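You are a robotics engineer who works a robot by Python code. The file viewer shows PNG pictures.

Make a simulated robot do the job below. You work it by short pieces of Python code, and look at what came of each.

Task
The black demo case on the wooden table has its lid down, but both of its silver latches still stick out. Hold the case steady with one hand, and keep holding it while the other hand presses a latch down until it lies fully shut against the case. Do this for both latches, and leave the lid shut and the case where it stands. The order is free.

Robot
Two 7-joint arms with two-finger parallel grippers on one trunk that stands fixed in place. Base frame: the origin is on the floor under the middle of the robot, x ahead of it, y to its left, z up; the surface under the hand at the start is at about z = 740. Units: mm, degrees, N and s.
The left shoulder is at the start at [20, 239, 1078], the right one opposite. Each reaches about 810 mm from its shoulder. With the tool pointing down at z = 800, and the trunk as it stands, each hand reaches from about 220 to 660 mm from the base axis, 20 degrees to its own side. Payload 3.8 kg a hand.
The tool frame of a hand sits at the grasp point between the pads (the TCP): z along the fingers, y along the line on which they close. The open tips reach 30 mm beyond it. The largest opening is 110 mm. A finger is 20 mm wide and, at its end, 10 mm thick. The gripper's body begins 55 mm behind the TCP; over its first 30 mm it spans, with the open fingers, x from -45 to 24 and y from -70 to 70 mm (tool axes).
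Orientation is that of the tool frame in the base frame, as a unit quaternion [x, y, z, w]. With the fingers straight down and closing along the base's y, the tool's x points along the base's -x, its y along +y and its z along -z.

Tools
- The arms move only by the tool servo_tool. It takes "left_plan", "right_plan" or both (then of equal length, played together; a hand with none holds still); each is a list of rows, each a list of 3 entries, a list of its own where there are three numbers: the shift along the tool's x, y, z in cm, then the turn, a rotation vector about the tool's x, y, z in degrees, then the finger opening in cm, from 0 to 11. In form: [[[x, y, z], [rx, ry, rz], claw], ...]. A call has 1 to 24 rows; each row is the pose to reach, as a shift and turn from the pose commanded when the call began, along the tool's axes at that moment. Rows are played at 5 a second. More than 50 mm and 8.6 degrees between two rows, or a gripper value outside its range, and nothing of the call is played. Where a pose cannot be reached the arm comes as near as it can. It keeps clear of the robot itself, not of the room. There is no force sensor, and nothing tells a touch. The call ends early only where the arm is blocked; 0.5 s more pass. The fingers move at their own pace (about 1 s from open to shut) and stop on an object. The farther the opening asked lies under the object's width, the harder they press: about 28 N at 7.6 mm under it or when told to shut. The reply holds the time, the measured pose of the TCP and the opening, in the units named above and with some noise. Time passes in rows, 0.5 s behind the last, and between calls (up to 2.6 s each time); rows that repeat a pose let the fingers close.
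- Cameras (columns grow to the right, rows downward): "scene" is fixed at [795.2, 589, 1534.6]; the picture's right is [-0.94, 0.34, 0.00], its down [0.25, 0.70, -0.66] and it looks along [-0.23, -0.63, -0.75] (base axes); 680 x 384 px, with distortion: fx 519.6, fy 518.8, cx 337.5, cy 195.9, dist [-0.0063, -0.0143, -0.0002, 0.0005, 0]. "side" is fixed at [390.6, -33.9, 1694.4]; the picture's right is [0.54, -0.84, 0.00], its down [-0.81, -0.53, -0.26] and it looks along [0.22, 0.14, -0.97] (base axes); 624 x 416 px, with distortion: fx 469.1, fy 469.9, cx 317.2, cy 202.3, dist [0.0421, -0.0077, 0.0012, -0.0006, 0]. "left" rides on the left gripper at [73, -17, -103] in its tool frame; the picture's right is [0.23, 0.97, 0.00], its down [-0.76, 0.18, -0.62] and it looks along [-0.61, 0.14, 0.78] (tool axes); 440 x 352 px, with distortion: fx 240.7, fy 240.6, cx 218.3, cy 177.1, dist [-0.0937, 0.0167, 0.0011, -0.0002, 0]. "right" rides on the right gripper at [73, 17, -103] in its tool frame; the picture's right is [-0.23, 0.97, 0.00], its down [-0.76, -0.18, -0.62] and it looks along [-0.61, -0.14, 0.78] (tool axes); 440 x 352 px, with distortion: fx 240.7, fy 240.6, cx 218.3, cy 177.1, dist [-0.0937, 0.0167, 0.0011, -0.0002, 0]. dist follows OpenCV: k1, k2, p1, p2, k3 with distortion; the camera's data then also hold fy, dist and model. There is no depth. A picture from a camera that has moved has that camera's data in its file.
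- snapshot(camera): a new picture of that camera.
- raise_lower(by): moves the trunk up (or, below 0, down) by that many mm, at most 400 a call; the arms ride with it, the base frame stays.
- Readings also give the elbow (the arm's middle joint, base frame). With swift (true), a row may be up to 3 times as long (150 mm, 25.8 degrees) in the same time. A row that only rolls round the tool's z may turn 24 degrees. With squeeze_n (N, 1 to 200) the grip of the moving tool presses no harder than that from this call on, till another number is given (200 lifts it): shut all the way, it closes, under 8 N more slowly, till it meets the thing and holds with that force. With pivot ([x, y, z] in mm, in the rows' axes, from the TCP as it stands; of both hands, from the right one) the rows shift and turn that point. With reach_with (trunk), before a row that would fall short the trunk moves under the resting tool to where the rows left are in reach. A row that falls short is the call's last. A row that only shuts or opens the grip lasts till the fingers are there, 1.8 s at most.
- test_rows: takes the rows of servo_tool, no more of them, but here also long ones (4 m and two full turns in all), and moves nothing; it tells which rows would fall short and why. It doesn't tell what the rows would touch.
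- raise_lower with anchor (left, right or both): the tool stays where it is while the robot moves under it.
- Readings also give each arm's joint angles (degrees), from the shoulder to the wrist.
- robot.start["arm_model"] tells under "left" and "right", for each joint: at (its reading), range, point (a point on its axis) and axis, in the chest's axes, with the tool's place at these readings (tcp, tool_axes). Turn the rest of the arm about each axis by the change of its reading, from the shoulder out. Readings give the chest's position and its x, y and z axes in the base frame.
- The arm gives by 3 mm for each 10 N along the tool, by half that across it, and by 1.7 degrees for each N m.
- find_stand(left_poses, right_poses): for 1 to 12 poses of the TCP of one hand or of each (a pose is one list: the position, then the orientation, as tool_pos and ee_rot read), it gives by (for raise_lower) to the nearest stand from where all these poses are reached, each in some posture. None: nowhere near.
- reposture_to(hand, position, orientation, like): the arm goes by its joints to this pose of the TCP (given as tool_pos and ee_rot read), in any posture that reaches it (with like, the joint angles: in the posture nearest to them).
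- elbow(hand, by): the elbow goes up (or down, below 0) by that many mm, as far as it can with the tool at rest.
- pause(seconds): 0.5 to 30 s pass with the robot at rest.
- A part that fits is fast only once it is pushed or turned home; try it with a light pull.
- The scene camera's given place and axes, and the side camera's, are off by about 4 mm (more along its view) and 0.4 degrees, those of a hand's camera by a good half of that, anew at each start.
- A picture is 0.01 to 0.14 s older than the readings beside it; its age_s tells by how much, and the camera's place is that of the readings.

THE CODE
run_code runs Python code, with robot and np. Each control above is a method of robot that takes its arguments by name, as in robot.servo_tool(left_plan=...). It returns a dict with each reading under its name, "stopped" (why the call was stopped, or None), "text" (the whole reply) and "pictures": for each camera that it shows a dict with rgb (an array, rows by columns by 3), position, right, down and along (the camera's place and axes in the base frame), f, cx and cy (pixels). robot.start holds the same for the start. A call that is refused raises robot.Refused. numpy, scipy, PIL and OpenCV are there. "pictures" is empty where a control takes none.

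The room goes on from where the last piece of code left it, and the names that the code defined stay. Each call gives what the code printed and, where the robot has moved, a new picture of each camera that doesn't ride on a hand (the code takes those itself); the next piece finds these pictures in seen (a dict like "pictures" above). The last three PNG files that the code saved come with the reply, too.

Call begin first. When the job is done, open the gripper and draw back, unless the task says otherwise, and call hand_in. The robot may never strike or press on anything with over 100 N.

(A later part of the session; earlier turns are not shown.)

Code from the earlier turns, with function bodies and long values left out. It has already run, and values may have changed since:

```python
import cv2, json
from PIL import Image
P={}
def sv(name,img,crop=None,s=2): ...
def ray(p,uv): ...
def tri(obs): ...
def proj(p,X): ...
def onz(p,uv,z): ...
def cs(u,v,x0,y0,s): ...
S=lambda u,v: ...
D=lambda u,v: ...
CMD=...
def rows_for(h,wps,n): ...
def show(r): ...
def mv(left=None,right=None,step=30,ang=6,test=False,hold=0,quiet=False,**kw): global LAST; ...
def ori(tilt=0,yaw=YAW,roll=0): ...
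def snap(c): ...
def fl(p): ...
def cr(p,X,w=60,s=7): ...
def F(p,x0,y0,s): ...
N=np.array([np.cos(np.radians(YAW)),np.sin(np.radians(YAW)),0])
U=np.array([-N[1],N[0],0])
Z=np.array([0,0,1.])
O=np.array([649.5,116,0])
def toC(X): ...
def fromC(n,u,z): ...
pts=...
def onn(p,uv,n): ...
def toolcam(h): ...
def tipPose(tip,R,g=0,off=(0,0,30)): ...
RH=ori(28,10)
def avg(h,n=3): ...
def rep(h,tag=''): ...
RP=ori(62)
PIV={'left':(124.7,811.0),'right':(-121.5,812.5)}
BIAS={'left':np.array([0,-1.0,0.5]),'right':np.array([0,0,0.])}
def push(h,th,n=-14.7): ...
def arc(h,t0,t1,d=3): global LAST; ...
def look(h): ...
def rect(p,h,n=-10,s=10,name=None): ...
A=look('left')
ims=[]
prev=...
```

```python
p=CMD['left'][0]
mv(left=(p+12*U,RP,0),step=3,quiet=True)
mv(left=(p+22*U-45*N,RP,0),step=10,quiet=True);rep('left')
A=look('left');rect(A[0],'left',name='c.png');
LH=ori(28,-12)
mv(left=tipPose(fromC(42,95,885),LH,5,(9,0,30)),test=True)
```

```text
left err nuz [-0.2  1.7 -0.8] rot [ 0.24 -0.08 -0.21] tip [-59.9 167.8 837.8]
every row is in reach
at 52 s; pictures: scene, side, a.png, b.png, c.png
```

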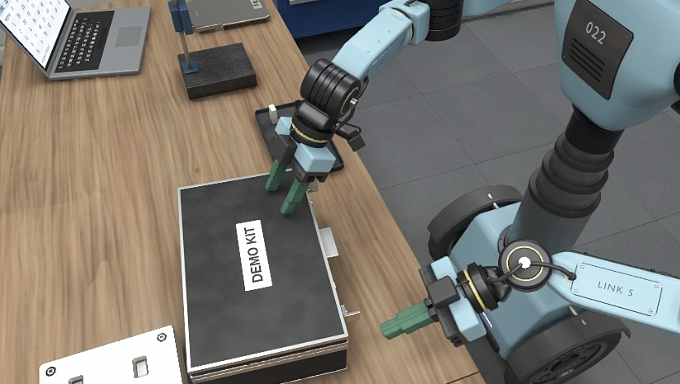

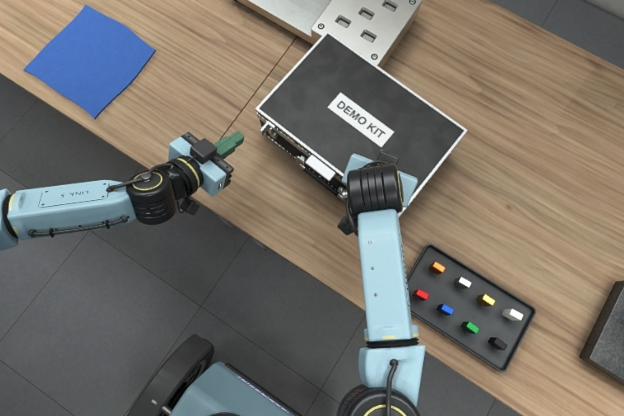

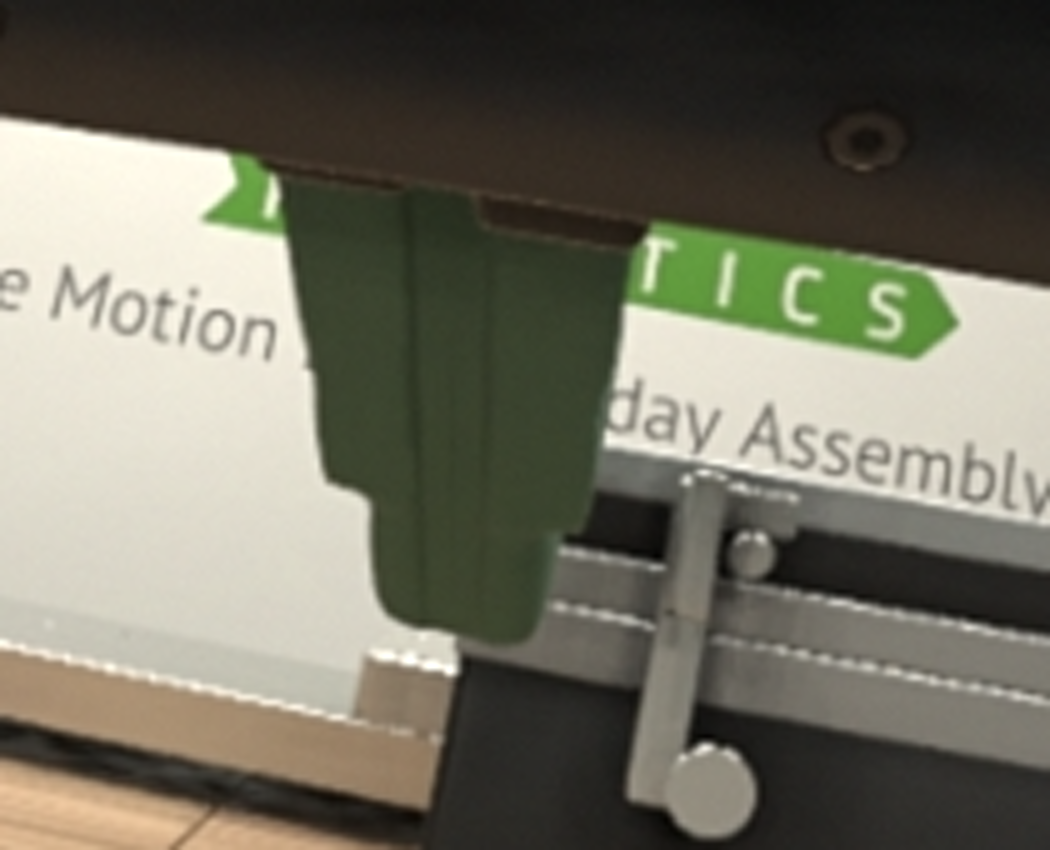

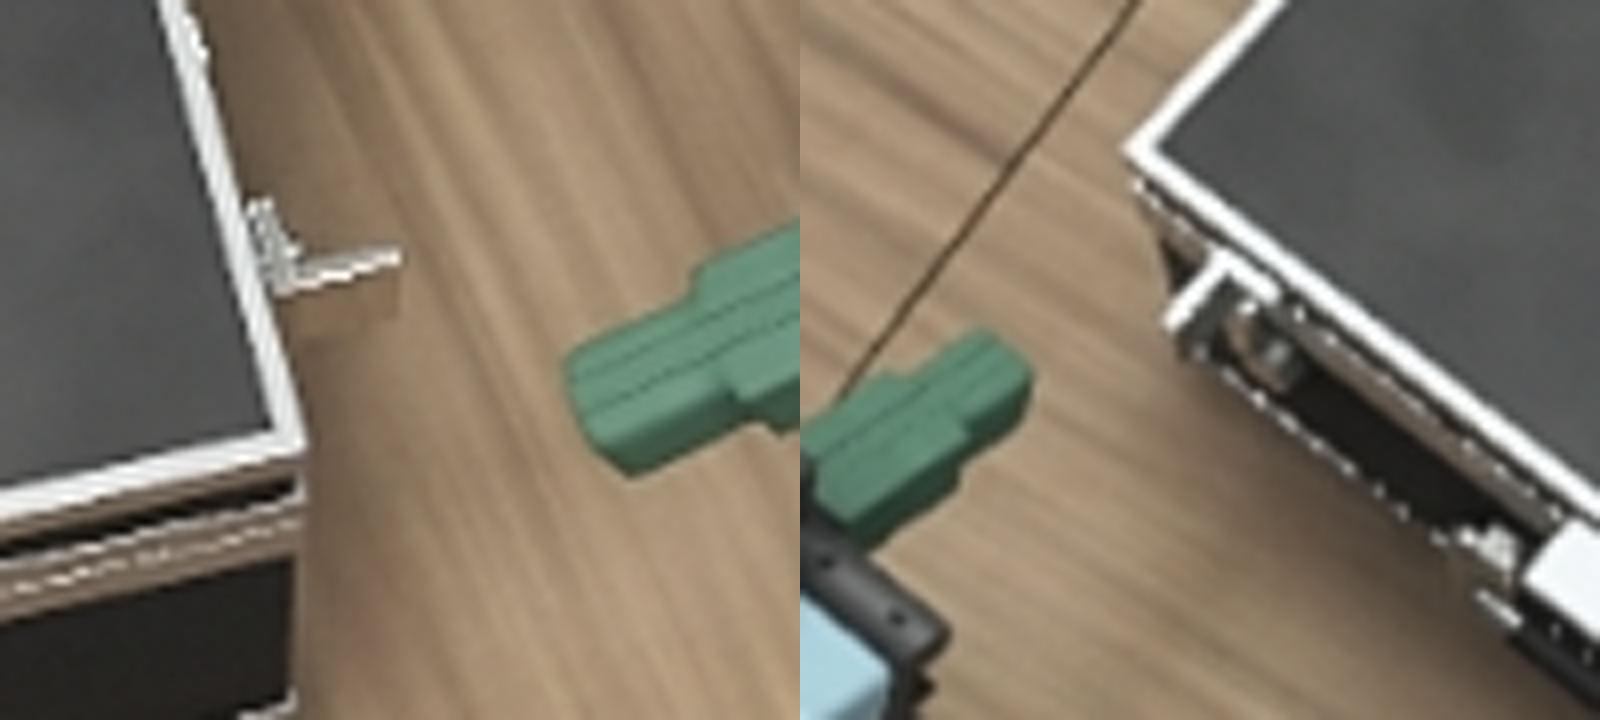

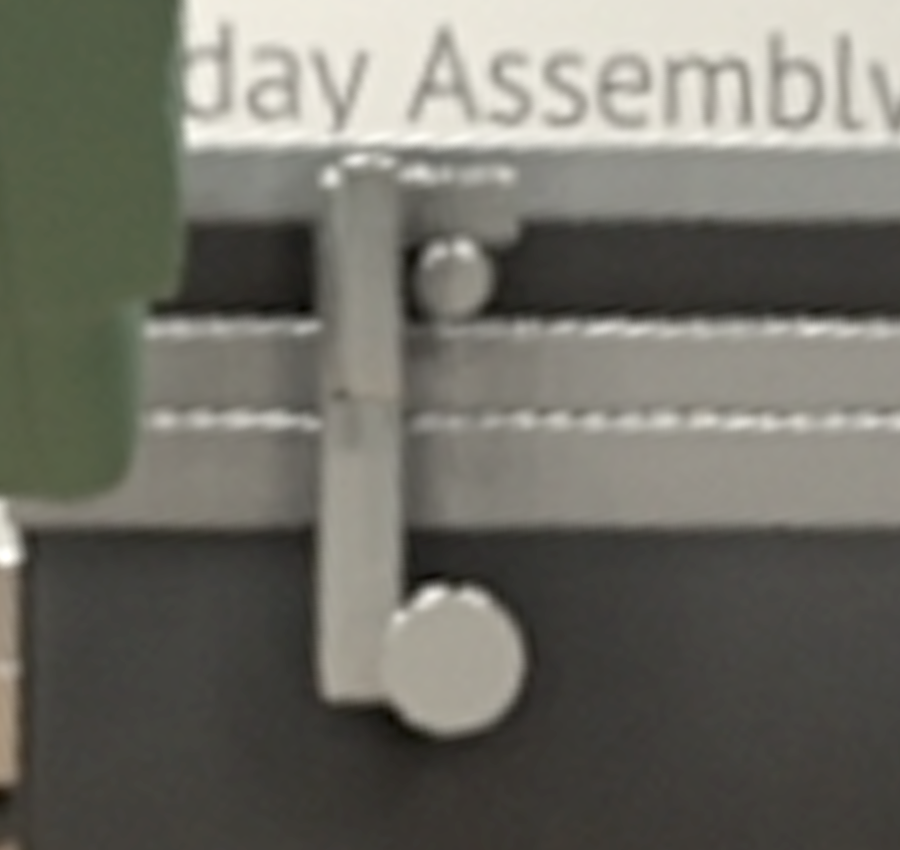

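```python
mv(left=tipPose(fromC(-60,150,915),ori(40,-9),5),step=20,quiet=True)
mv(left=tipPose(fromC(42,105,890),LH,5,(9,0,30)),step=20)
for z in(874,868,865,863):
    mv(left=tipPose(fromC(42,105,z),LH,5,(9,0,30)),step=4,quiet=True);rep('left',z)
sv('a.png',fl(snap('left')),None,2)
```

```text
left [696.2, 217.2, 920.8] err [-0.4  0.1  0.1] roterr [ 0.  -0.   0.1] gap 49.8 j [87.7, 22.8, -81.7, 48.5, 76.7, -66.9, 14.5] el [328.1, 336.1, 1067.2]
right [674.5, 13.7, 894.6] err [-1.1 -2.2  5.4] roterr [-0.  -0.1  0.2] gap 49.8 j [87.6, -9.2, -86.7, 28.1, -108.1, 64.9, -149.6] el [333.7, -158.3, 1065.6]
t 55.3 stopped None chest [-2.2, 0.4, 1077.8]
874 left err nuz [ 0.6  0.  -1.6] rot [ 0.11 -0.17  0.09] tip [ 50.6 104.3 876.7]
868 left err nuz [ 0.7  1.2 -0. ] rot [ 0.11 -0.17  0.09] tip [ 50.7 105.5 872.2]
865 left err nuz [0.1 1.3 0.3] rot [ 0.   -0.16  0.06] tip [ 50.  105.5 869.6]
863 left err nuz [0.1 1.2 2.3] rot [-0.04 -0.29  0.16] tip [ 50.1 105.4 869.6]
at 64 s; pictures: scene, side, a.png
```

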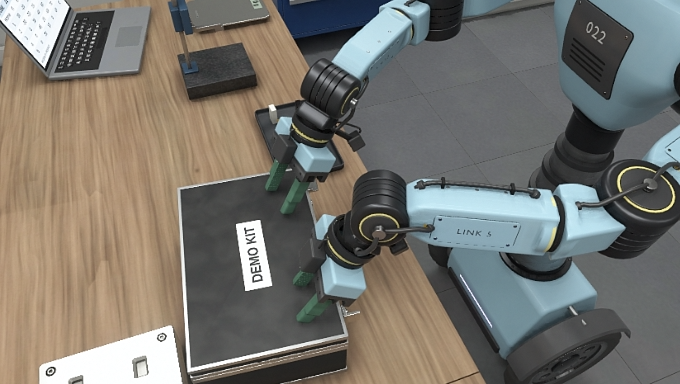

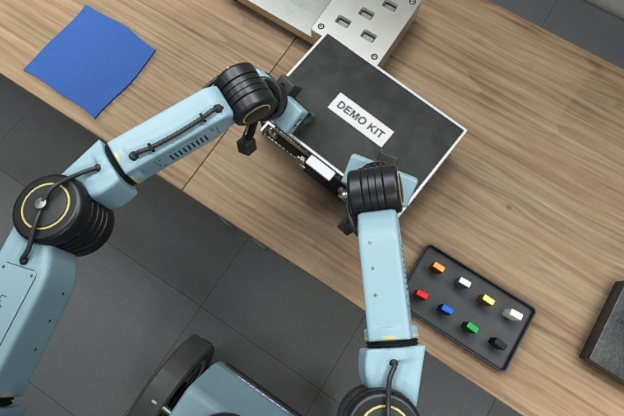

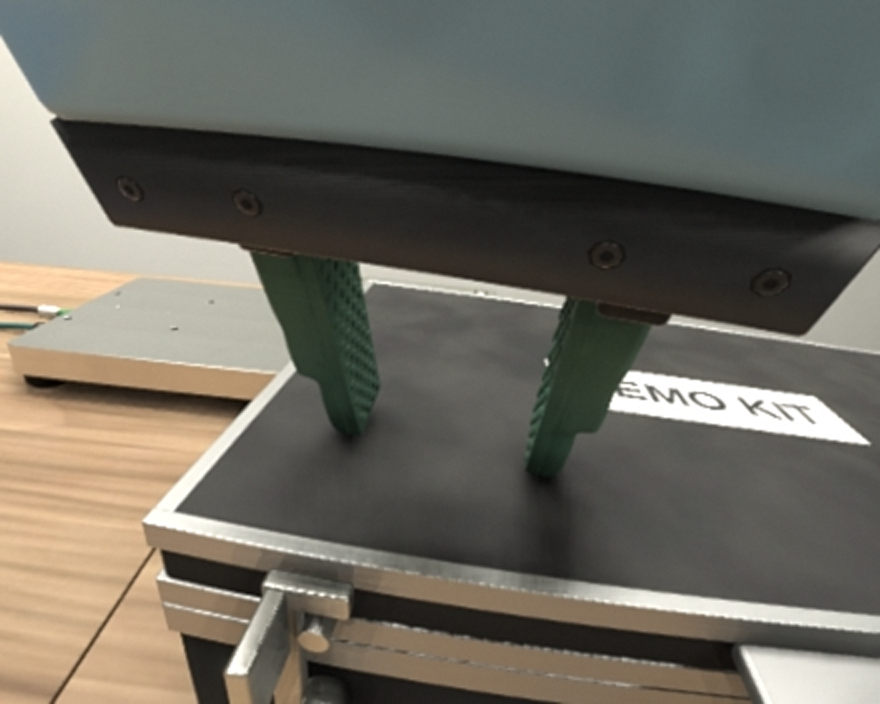

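```python
mv(right=tipPose(fromC(42,-95,864),RH,5,(9,0,30)),left=tipPose(fromC(42.7,105,860),LH,5,(9,0,30)),step=2,quiet=True)
mv(right=tipPose(fromC(42,-95,905),RH,5,(9,0,30)),step=12,quiet=True);rep('left','hold')
for uv in[(430,245),(395,303),(535,308)]: print('tray',toC(onz(P['side'],uv,752)))
for uv in[(422,294),(438,266)]: print('block',toC(onz(P['side'],uv,780)))
mv(right=tipPose(fromC(-70,-140,905),ori(42,0),0),step=20)
mv(right=push('right',6,-55),test=True)
mv(right=push('right',6),test=True)
```

```text
hold left err nuz [-0.6  1.3  5.3] rot [-0.04 -0.29  0.16] tip [ 50.1 105.5 869.6]
tray [  29.2 -251.3  752. ]
tray [-107.6 -265.   752. ]
tray [  57.2 -479.7  752. ]
block [ -65.4 -292.2  780. ]
block [  -2.5 -284.9  780. ]
left [697.1, 218.5, 896.0] err [-0.2  1.4  5.3] roterr [-0.2 -0.4  0.1] gap 49.4 j [84.4, 22.7, -81.7, 48.2, 75.2, -63.5, 14.6] el [326.5, 336.1, 1059.8]
right [542.3, -17.8, 928.6] err [-2.4 -2.2  1.3] roterr [ 0.1 -0.2 -0.1] gap 0.0 j [90.1, 17.0, -93.0, 97.4, -132.3, 81.3, -95.0] el [334.6, -306.1, 1081.7]
t 70.4 stopped None chest [-1.9, 0.1, 1085.8]
every row is in reach
every row is in reach
at 70 s; pictures: scene, side
```

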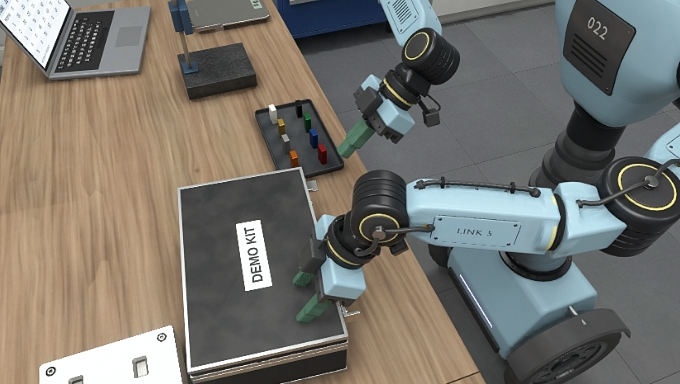

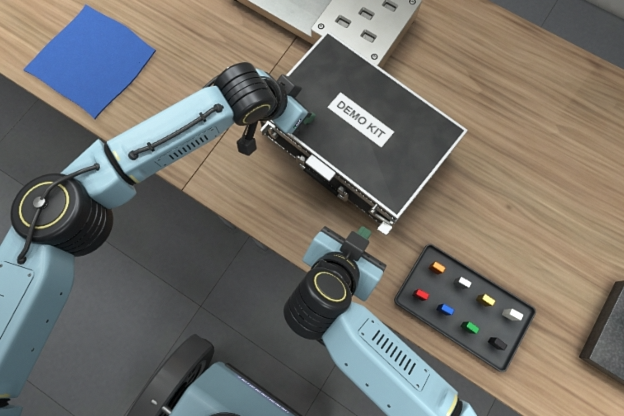

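```python
mv(right=push('right',6,-55),step=15,ang=4);rep('right');rep('left','hold')
A=look('right');rect(A[0],'right',name='c.png');
```

```text
left [697.1, 218.5, 896.0] err [-0.2  1.4  5.3] roterr [-0.2 -0.4  0.1] gap 49.4 j [84.4, 22.7, -81.7, 48.1, 75.2, -63.5, 14.6] el [326.5, 336.1, 1059.8]
right [550.6, -44.2, 800.3] err [ 0.4 -0.3  0.1] roterr [ 0.3  0.  -0.2] gap 0.0 j [82.8, 12.6, -117.2, 94.0, -164.2, 78.7, -63.9] el [337.3, -284.9, 1032.3]
t 72.7 stopped None chest [-1.9, -0.1, 1085.8]
 right err nuz [ 0.4  0.1 -0.1] rot [ 0.2  -0.14 -0.01] tip [ -54.5 -169.5  786.1]
hold left err nuz [-0.3  1.4  5.3] rot [-0.16 -0.39  0.14] tip [ 50.5 105.6 869.6]
at 76 s; pictures: scene, side, a.png, b.png, c.png
```

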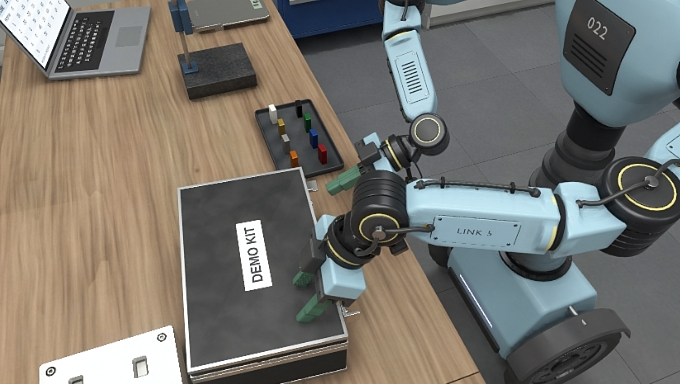

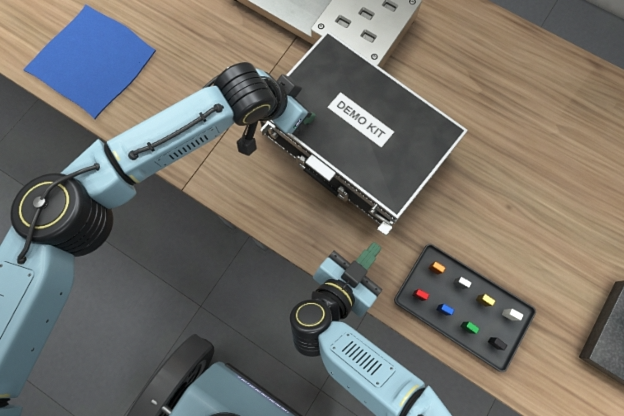

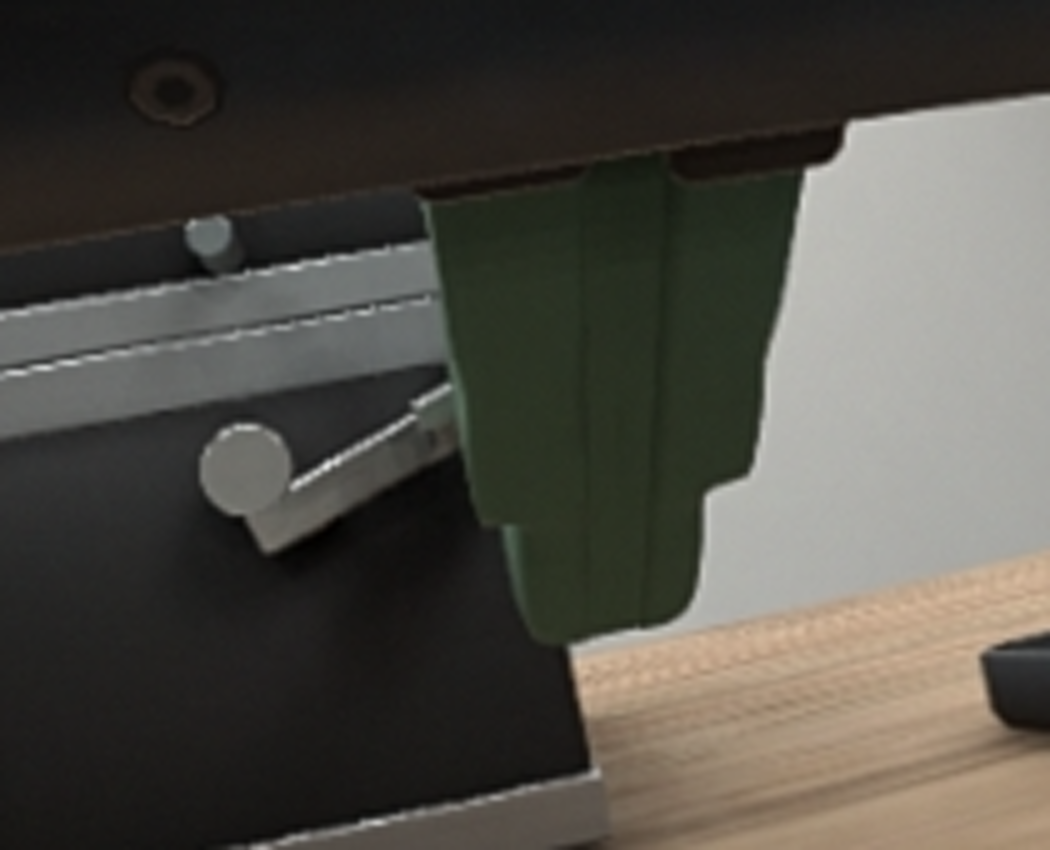

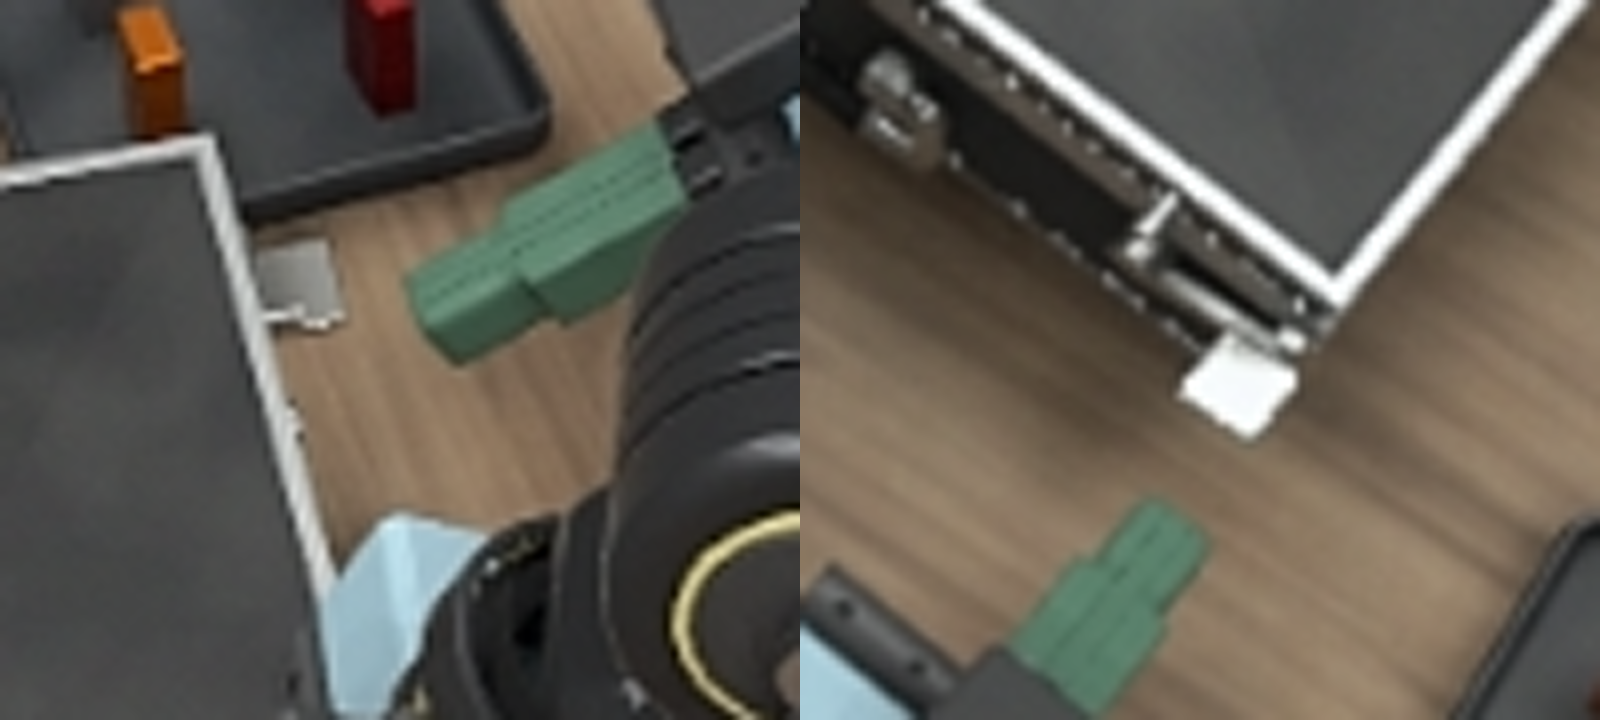

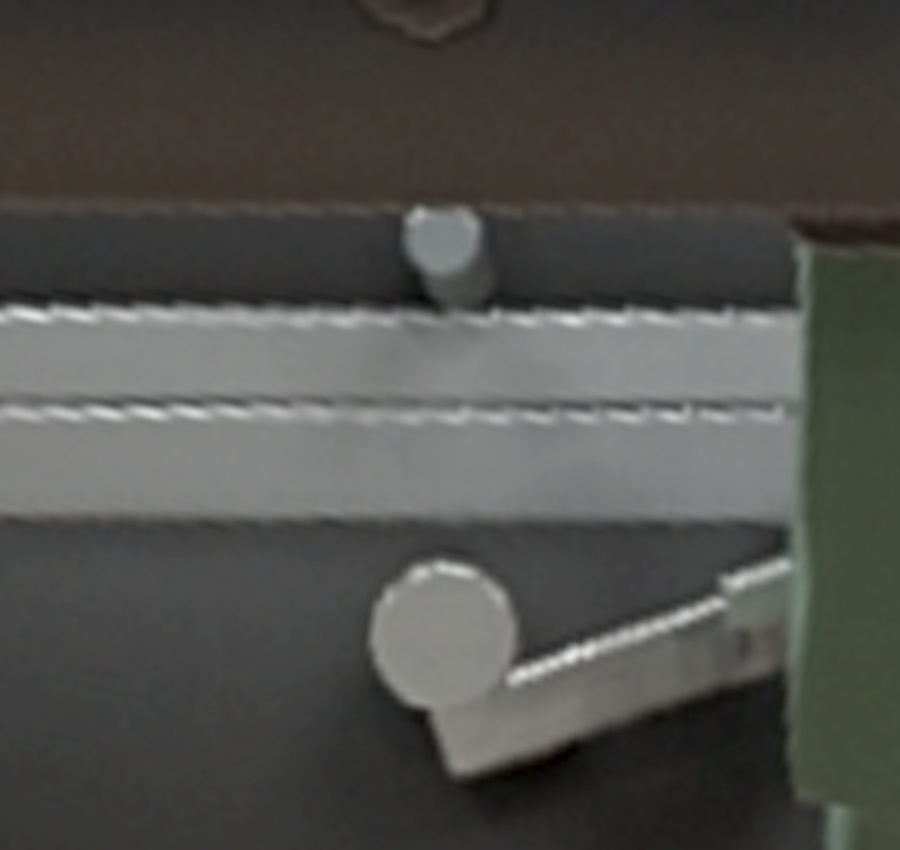

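```python
r4=F(A[0],100,100,5)
for k,o in(('Rpiv',r4(245,470)),('Rpin',r4(209,235))):
    X,e=tri(pts[k]+[o]);print(k,toC(X),e)
PIV['right']=(-121.3,812.5);BIAS['right']=np.array([-0.8,0,0.])
w=[push('right',6)]+[push('right',t) for t in np.linspace(6,95,16)[1:]]
t=robot.test_rows(right_plan=rows_for('right',w,[3]+[1]*15));print(t['text'])
if 'every row' in t['text']:
    mv(right=push('right',6,-28),step=7,quiet=True)
    mv(right=push('right',6),step=4);rep('right',6)
    A=look('right')
```

```text
Rpiv [ -14.1 -121.4  813.1] [1.0, 1.0, 0.6, 0.0]
Rpin [ -14.2 -121.7  851.7] [0.6, 0.3, 0.8, 0.4]
every row is in reach
left [697.1, 218.5, 896.0] err [-0.2  1.4  5.3] roterr [-0.2 -0.4  0.1] gap 49.4 j [84.4, 22.7, -81.7, 48.2, 75.2, -63.6, 14.6] el [326.5, 336.1, 1059.8]
right [589.8, -47.2, 800.3] err [0.3 0.8 0.1] roterr [0.2 0.  0. ] gap 0.0 j [83.0, 11.5, -116.6, 85.6, -162.9, 71.8, -66.8] el [337.3, -279.8, 1032.8]
t 77.9 stopped None chest [-1.9, 0.1, 1085.8]
6 right err nuz [0.2 0.7 0.1] rot [ 0.27 -0.24 -0.05] tip [ -15.2 -168.8  786.4]
at 79 s; pictures: scene, side, a.png, b.png
```

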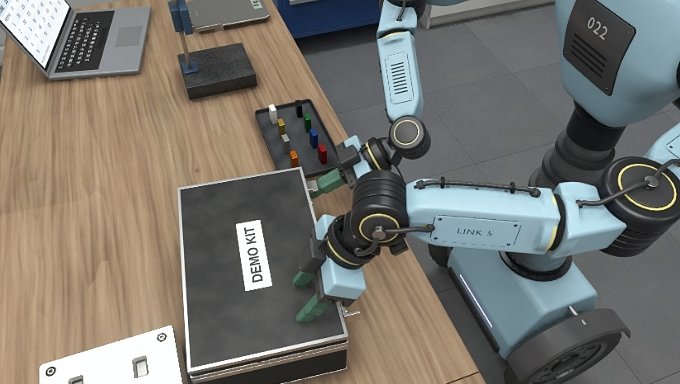

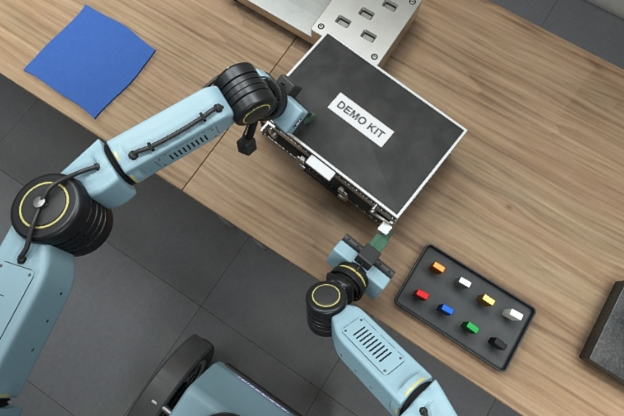

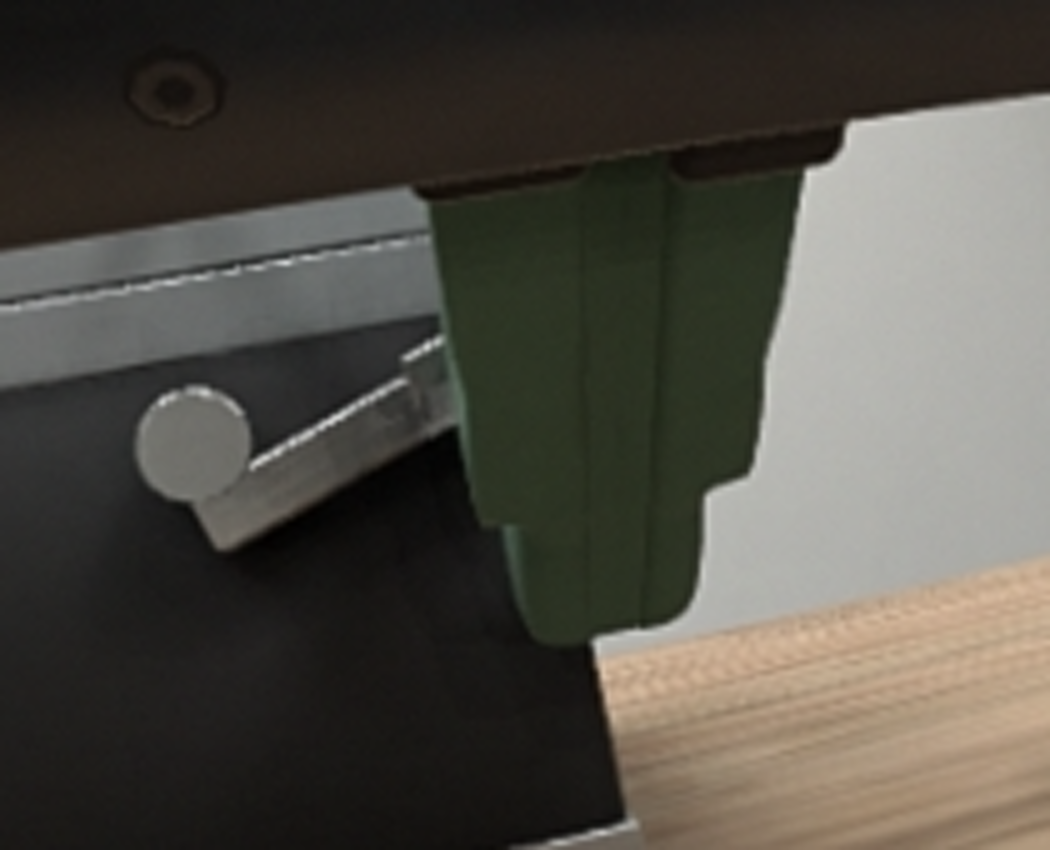

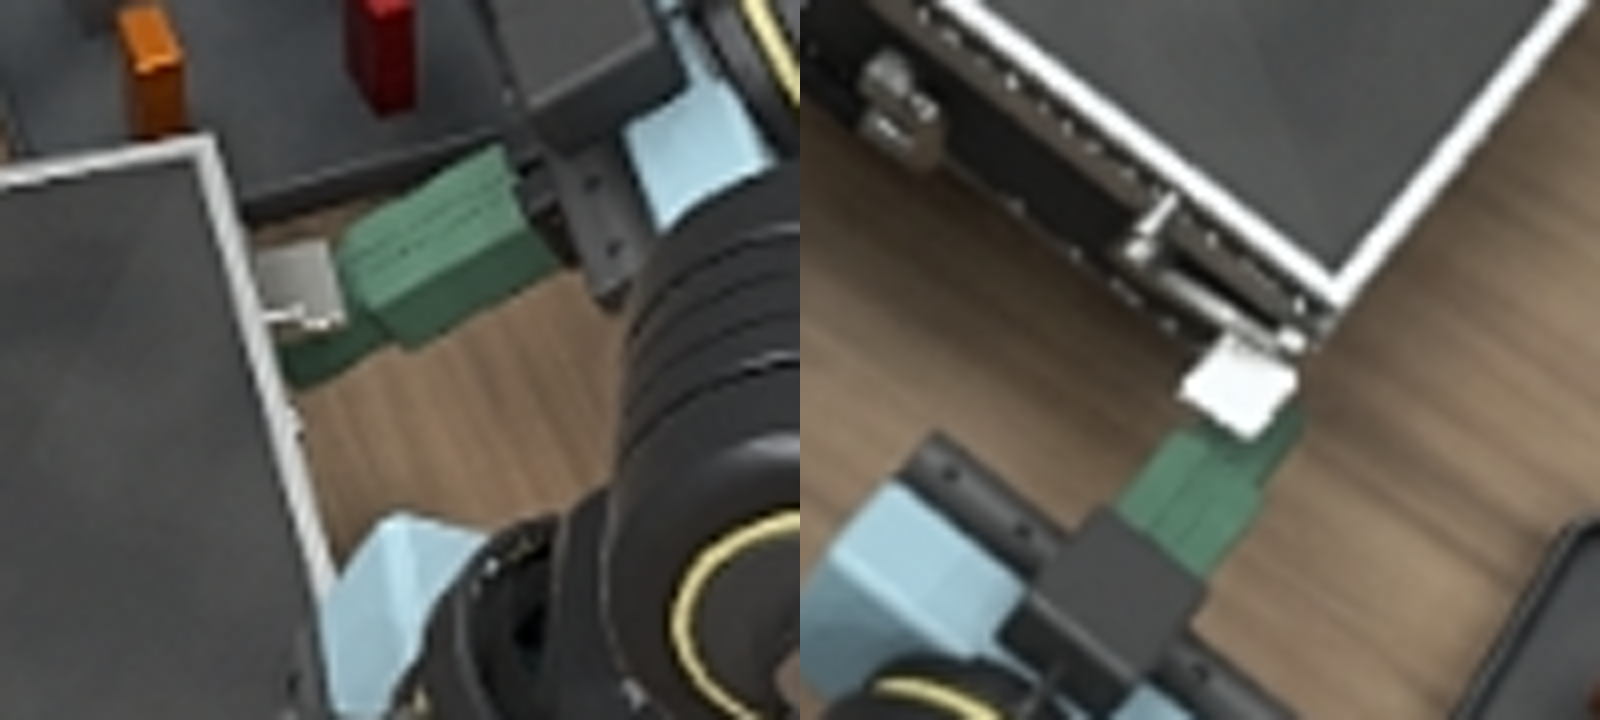

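```python
BIAS['right']=np.array([-0.8,-0.7,-0.5])
arc('right',6,33);rep('right',33)
arc('right',33,58);rep('right',58)
arc('right',58,80);rep('right',80);rep('left','hold')
A=look('right');rect(A[0],'right',n=-13,name='c.png');
```

```text
33 right err nuz [ 0.7 -0.8  0.5] rot [ 0.17 -0.13 -0.11] tip [ -14.8 -171.5  804.7]
58 right err nuz [0.4 0.7 0.7] rot [ 0.21 -0.23  0.05] tip [ -15.1 -163.9  822.8]
80 right err nuz [-0.3 -0.7  0.6] rot [ 0.17 -0.23 -0.11] tip [ -15.7 -153.3  835.3]
hold left err nuz [-0.3  1.4  5.3] rot [-0.16 -0.39  0.14] tip [ 50.5 105.6 869.6]
at 92 s; pictures: scene, side, a.png, b.png, c.png
```

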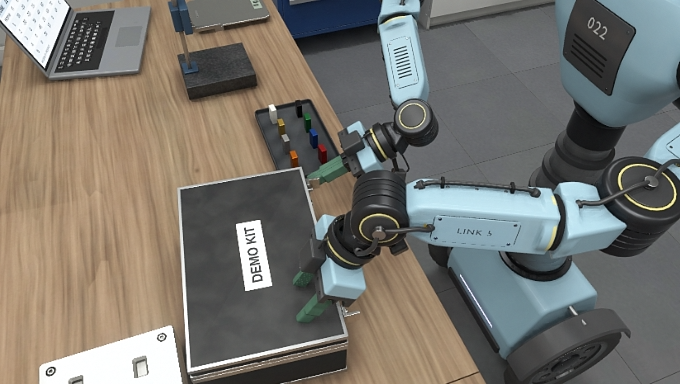

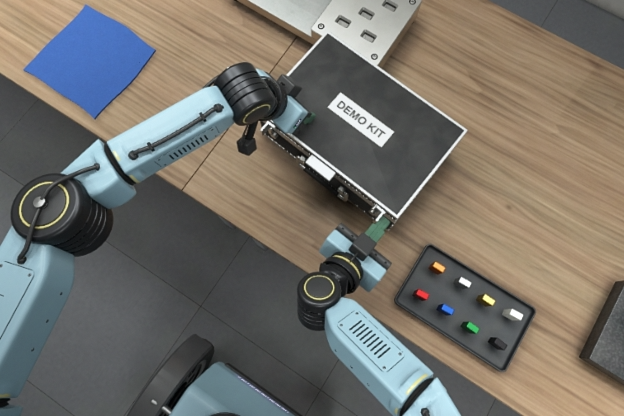

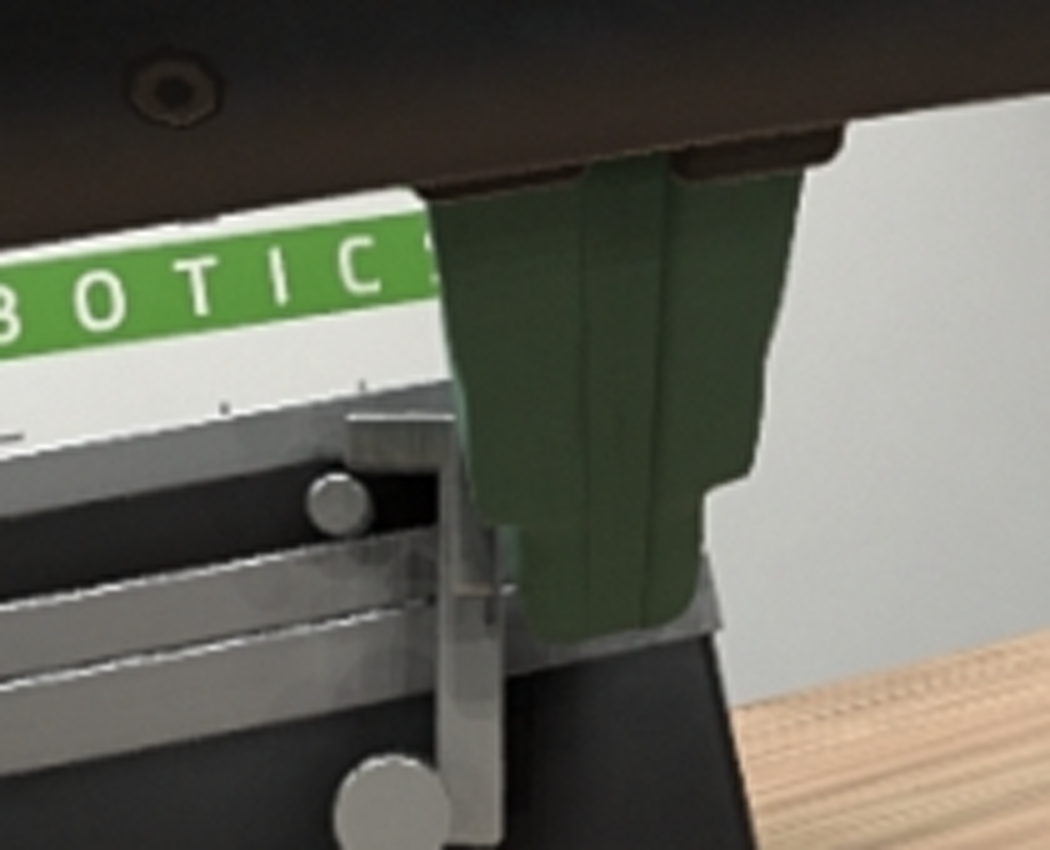

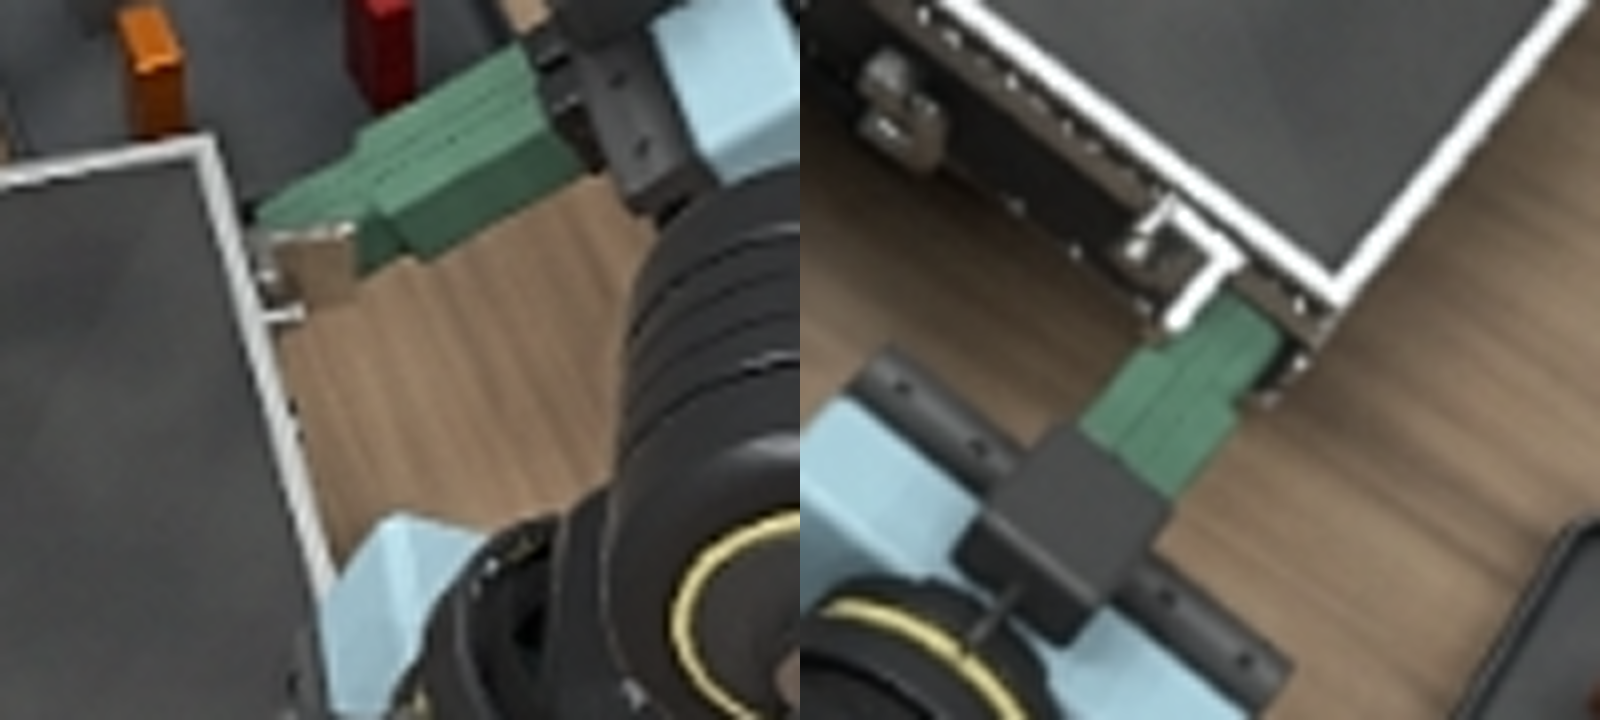

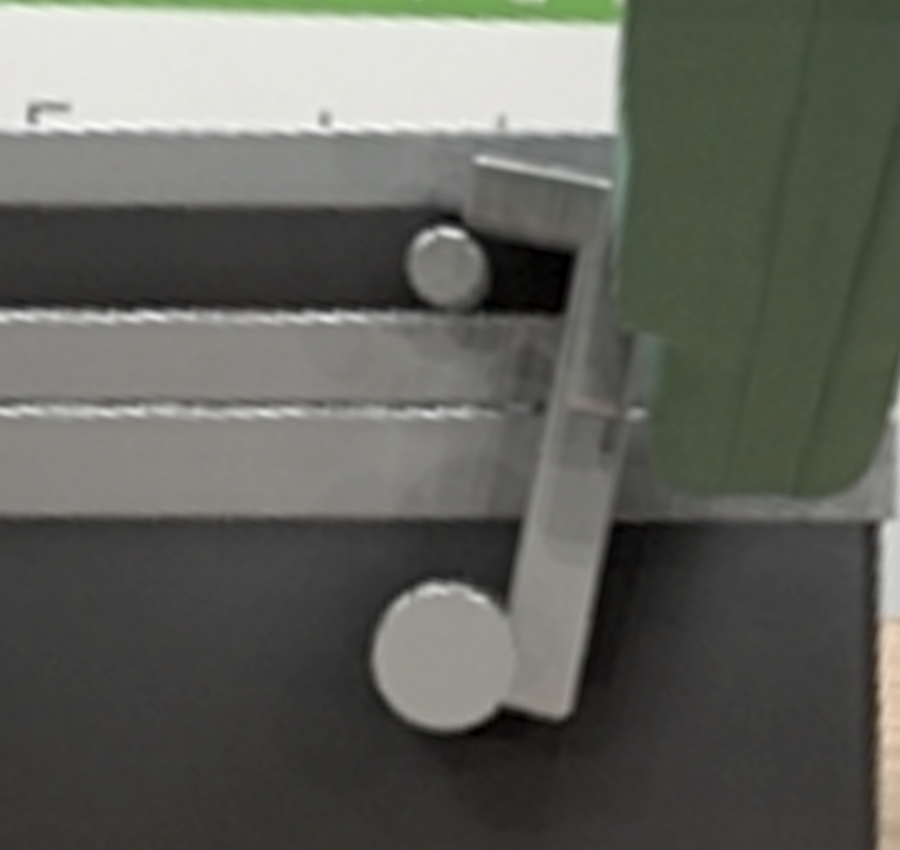

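```python
BIAS['right']=np.array([-0.8,-0.7,-1.5])
ims=[];prev=80
for th in(88,91,93,95):
    arc('right',prev,th,1.5);prev=th;rep('right',th)
    ims.append(rect(snap('right'),'right',n=-13)[100:780,300:680])
rep('left','hold')
Image.fromarray(np.hstack(ims)).save('c.png')
```

```text
88 right err nuz [-0.1 -0.1  1.5] rot [ 0.21 -0.23  0.05] tip [ -15.5 -147.   838.3]
91 right err nuz [ 0.5 -1.9  0.3] rot [ 0.21 -0.2  -0.18] tip [ -15.  -146.6  837.8]
93 right err nuz [-0.9 -0.8 -1.1] rot [ 0.18 -0.07 -0.11] tip [ -16.4 -144.1  836.7]
95 right err nuz [-0.8 -2.2 -1.5] rot [ 0.14  0.03 -0.27] tip [ -16.3 -144.   836.7]
hold left err nuz [-0.3  1.4  5.3] rot [-0.13 -0.39  0.03] tip [ 50.5 105.6 869.6]
at 104 s; pictures: scene, side, c.png
```

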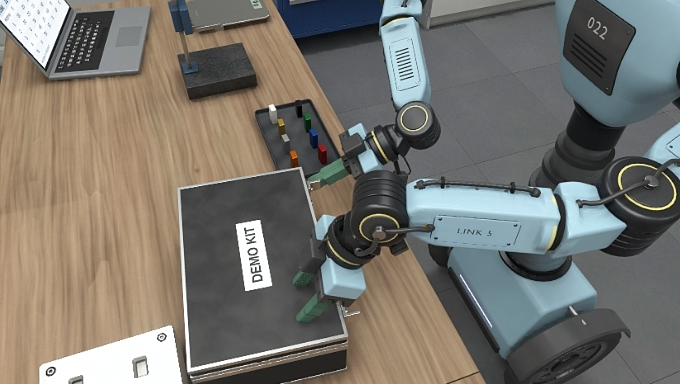

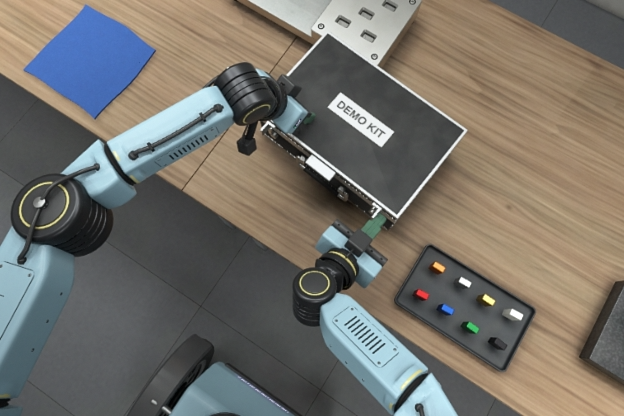

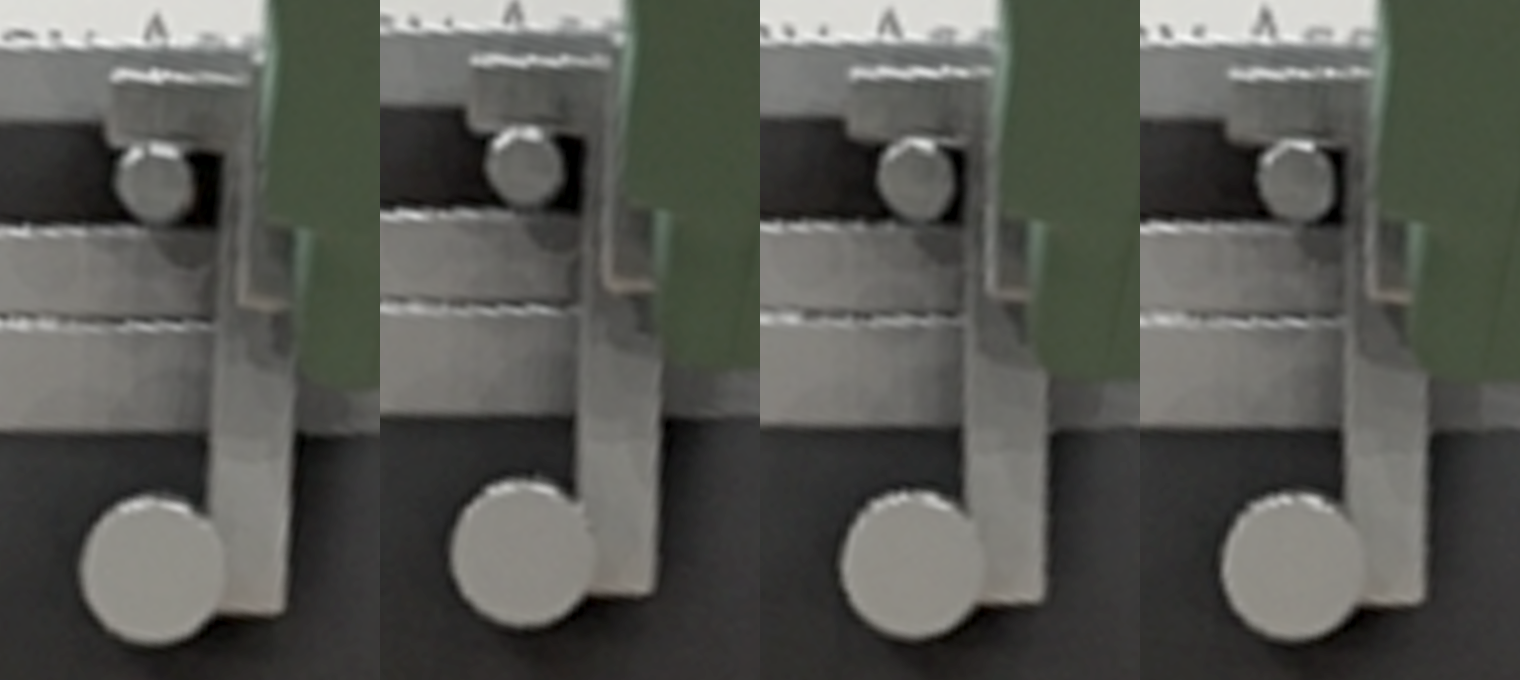

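```python
arc('right',95,96.5,1.5);rep('right',96.5)
i1=rect(snap('right'),'right',n=-13)[100:780,300:680]
p=CMD['right'][0]
mv(right=(p-12*U,RP,0),step=3,quiet=True)
mv(right=(p-22*U-50*N,RP,0),step=10,quiet=True)
i2=rect(snap('right'),'right',n=-13)[100:780,300:680]
rep('left','hold')
mv(left=tipPose(fromC(42,105,866),LH,5,(9,0,30)),step=3,quiet=True)
mv(left=tipPose(fromC(42,105,910),LH,5,(9,0,30)),step=12,quiet=True)
mv(left=tipPose(fromC(-75,120,910),ori(42),11),right=tipPose(fromC(-85,-135,840),ori(55),0),step=20,quiet=True)
mv(left=tipPose(fromC(-65,135,835),ori(52),11),right=tipPose(fromC(-65,-135,835),ori(52),11),step=15,hold=3)
Lf=snap('left');Rf=snap('right')
Image.fromarray(np.hstack([i1,i2])).save('a.png')
Image.fromarray(np.hstack([rect(Lf,'left',n=-13),rect(Rf,'right',n=-13)])).save('b.png')
sv('c.png',np.hstack([fl(Lf),fl(Rf)]),None,2)
```

```text
96.5 right err nuz [-0.8 -3.1 -1.6] rot [-0.11  0.04 -0.51] tip [ -16.4 -143.9  836.8]
hold left err nuz [-1.2  0.8  3.8] rot [-0.13 -0.39  0.03] tip [ 49.6 105.  868.1]
left [577.0, 262.4, 850.6] err [ 1.   2.6 -2.9] roterr [0.4 0.1 0.1] gap 110.0 j [70.8, 54.8, -84.9, 105.1, 30.9, -50.8, 64.0] el [220.0, 485.0, 1012.7]
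right [547.8, -10.0, 853.9] err [ 1.  -1.4  0.4] roterr [ 0.  -0.1 -0.2] gap 110.0 j [89.9, 10.5, -109.3, 94.7, -145.2, 78.8, -74.1] el [341.7, -271.1, 1066.9]
t 116.6 stopped None chest [-1.5, 0.4, 1079.6]
at 117 s; pictures: scene, side, a.png, b.png, c.png
```

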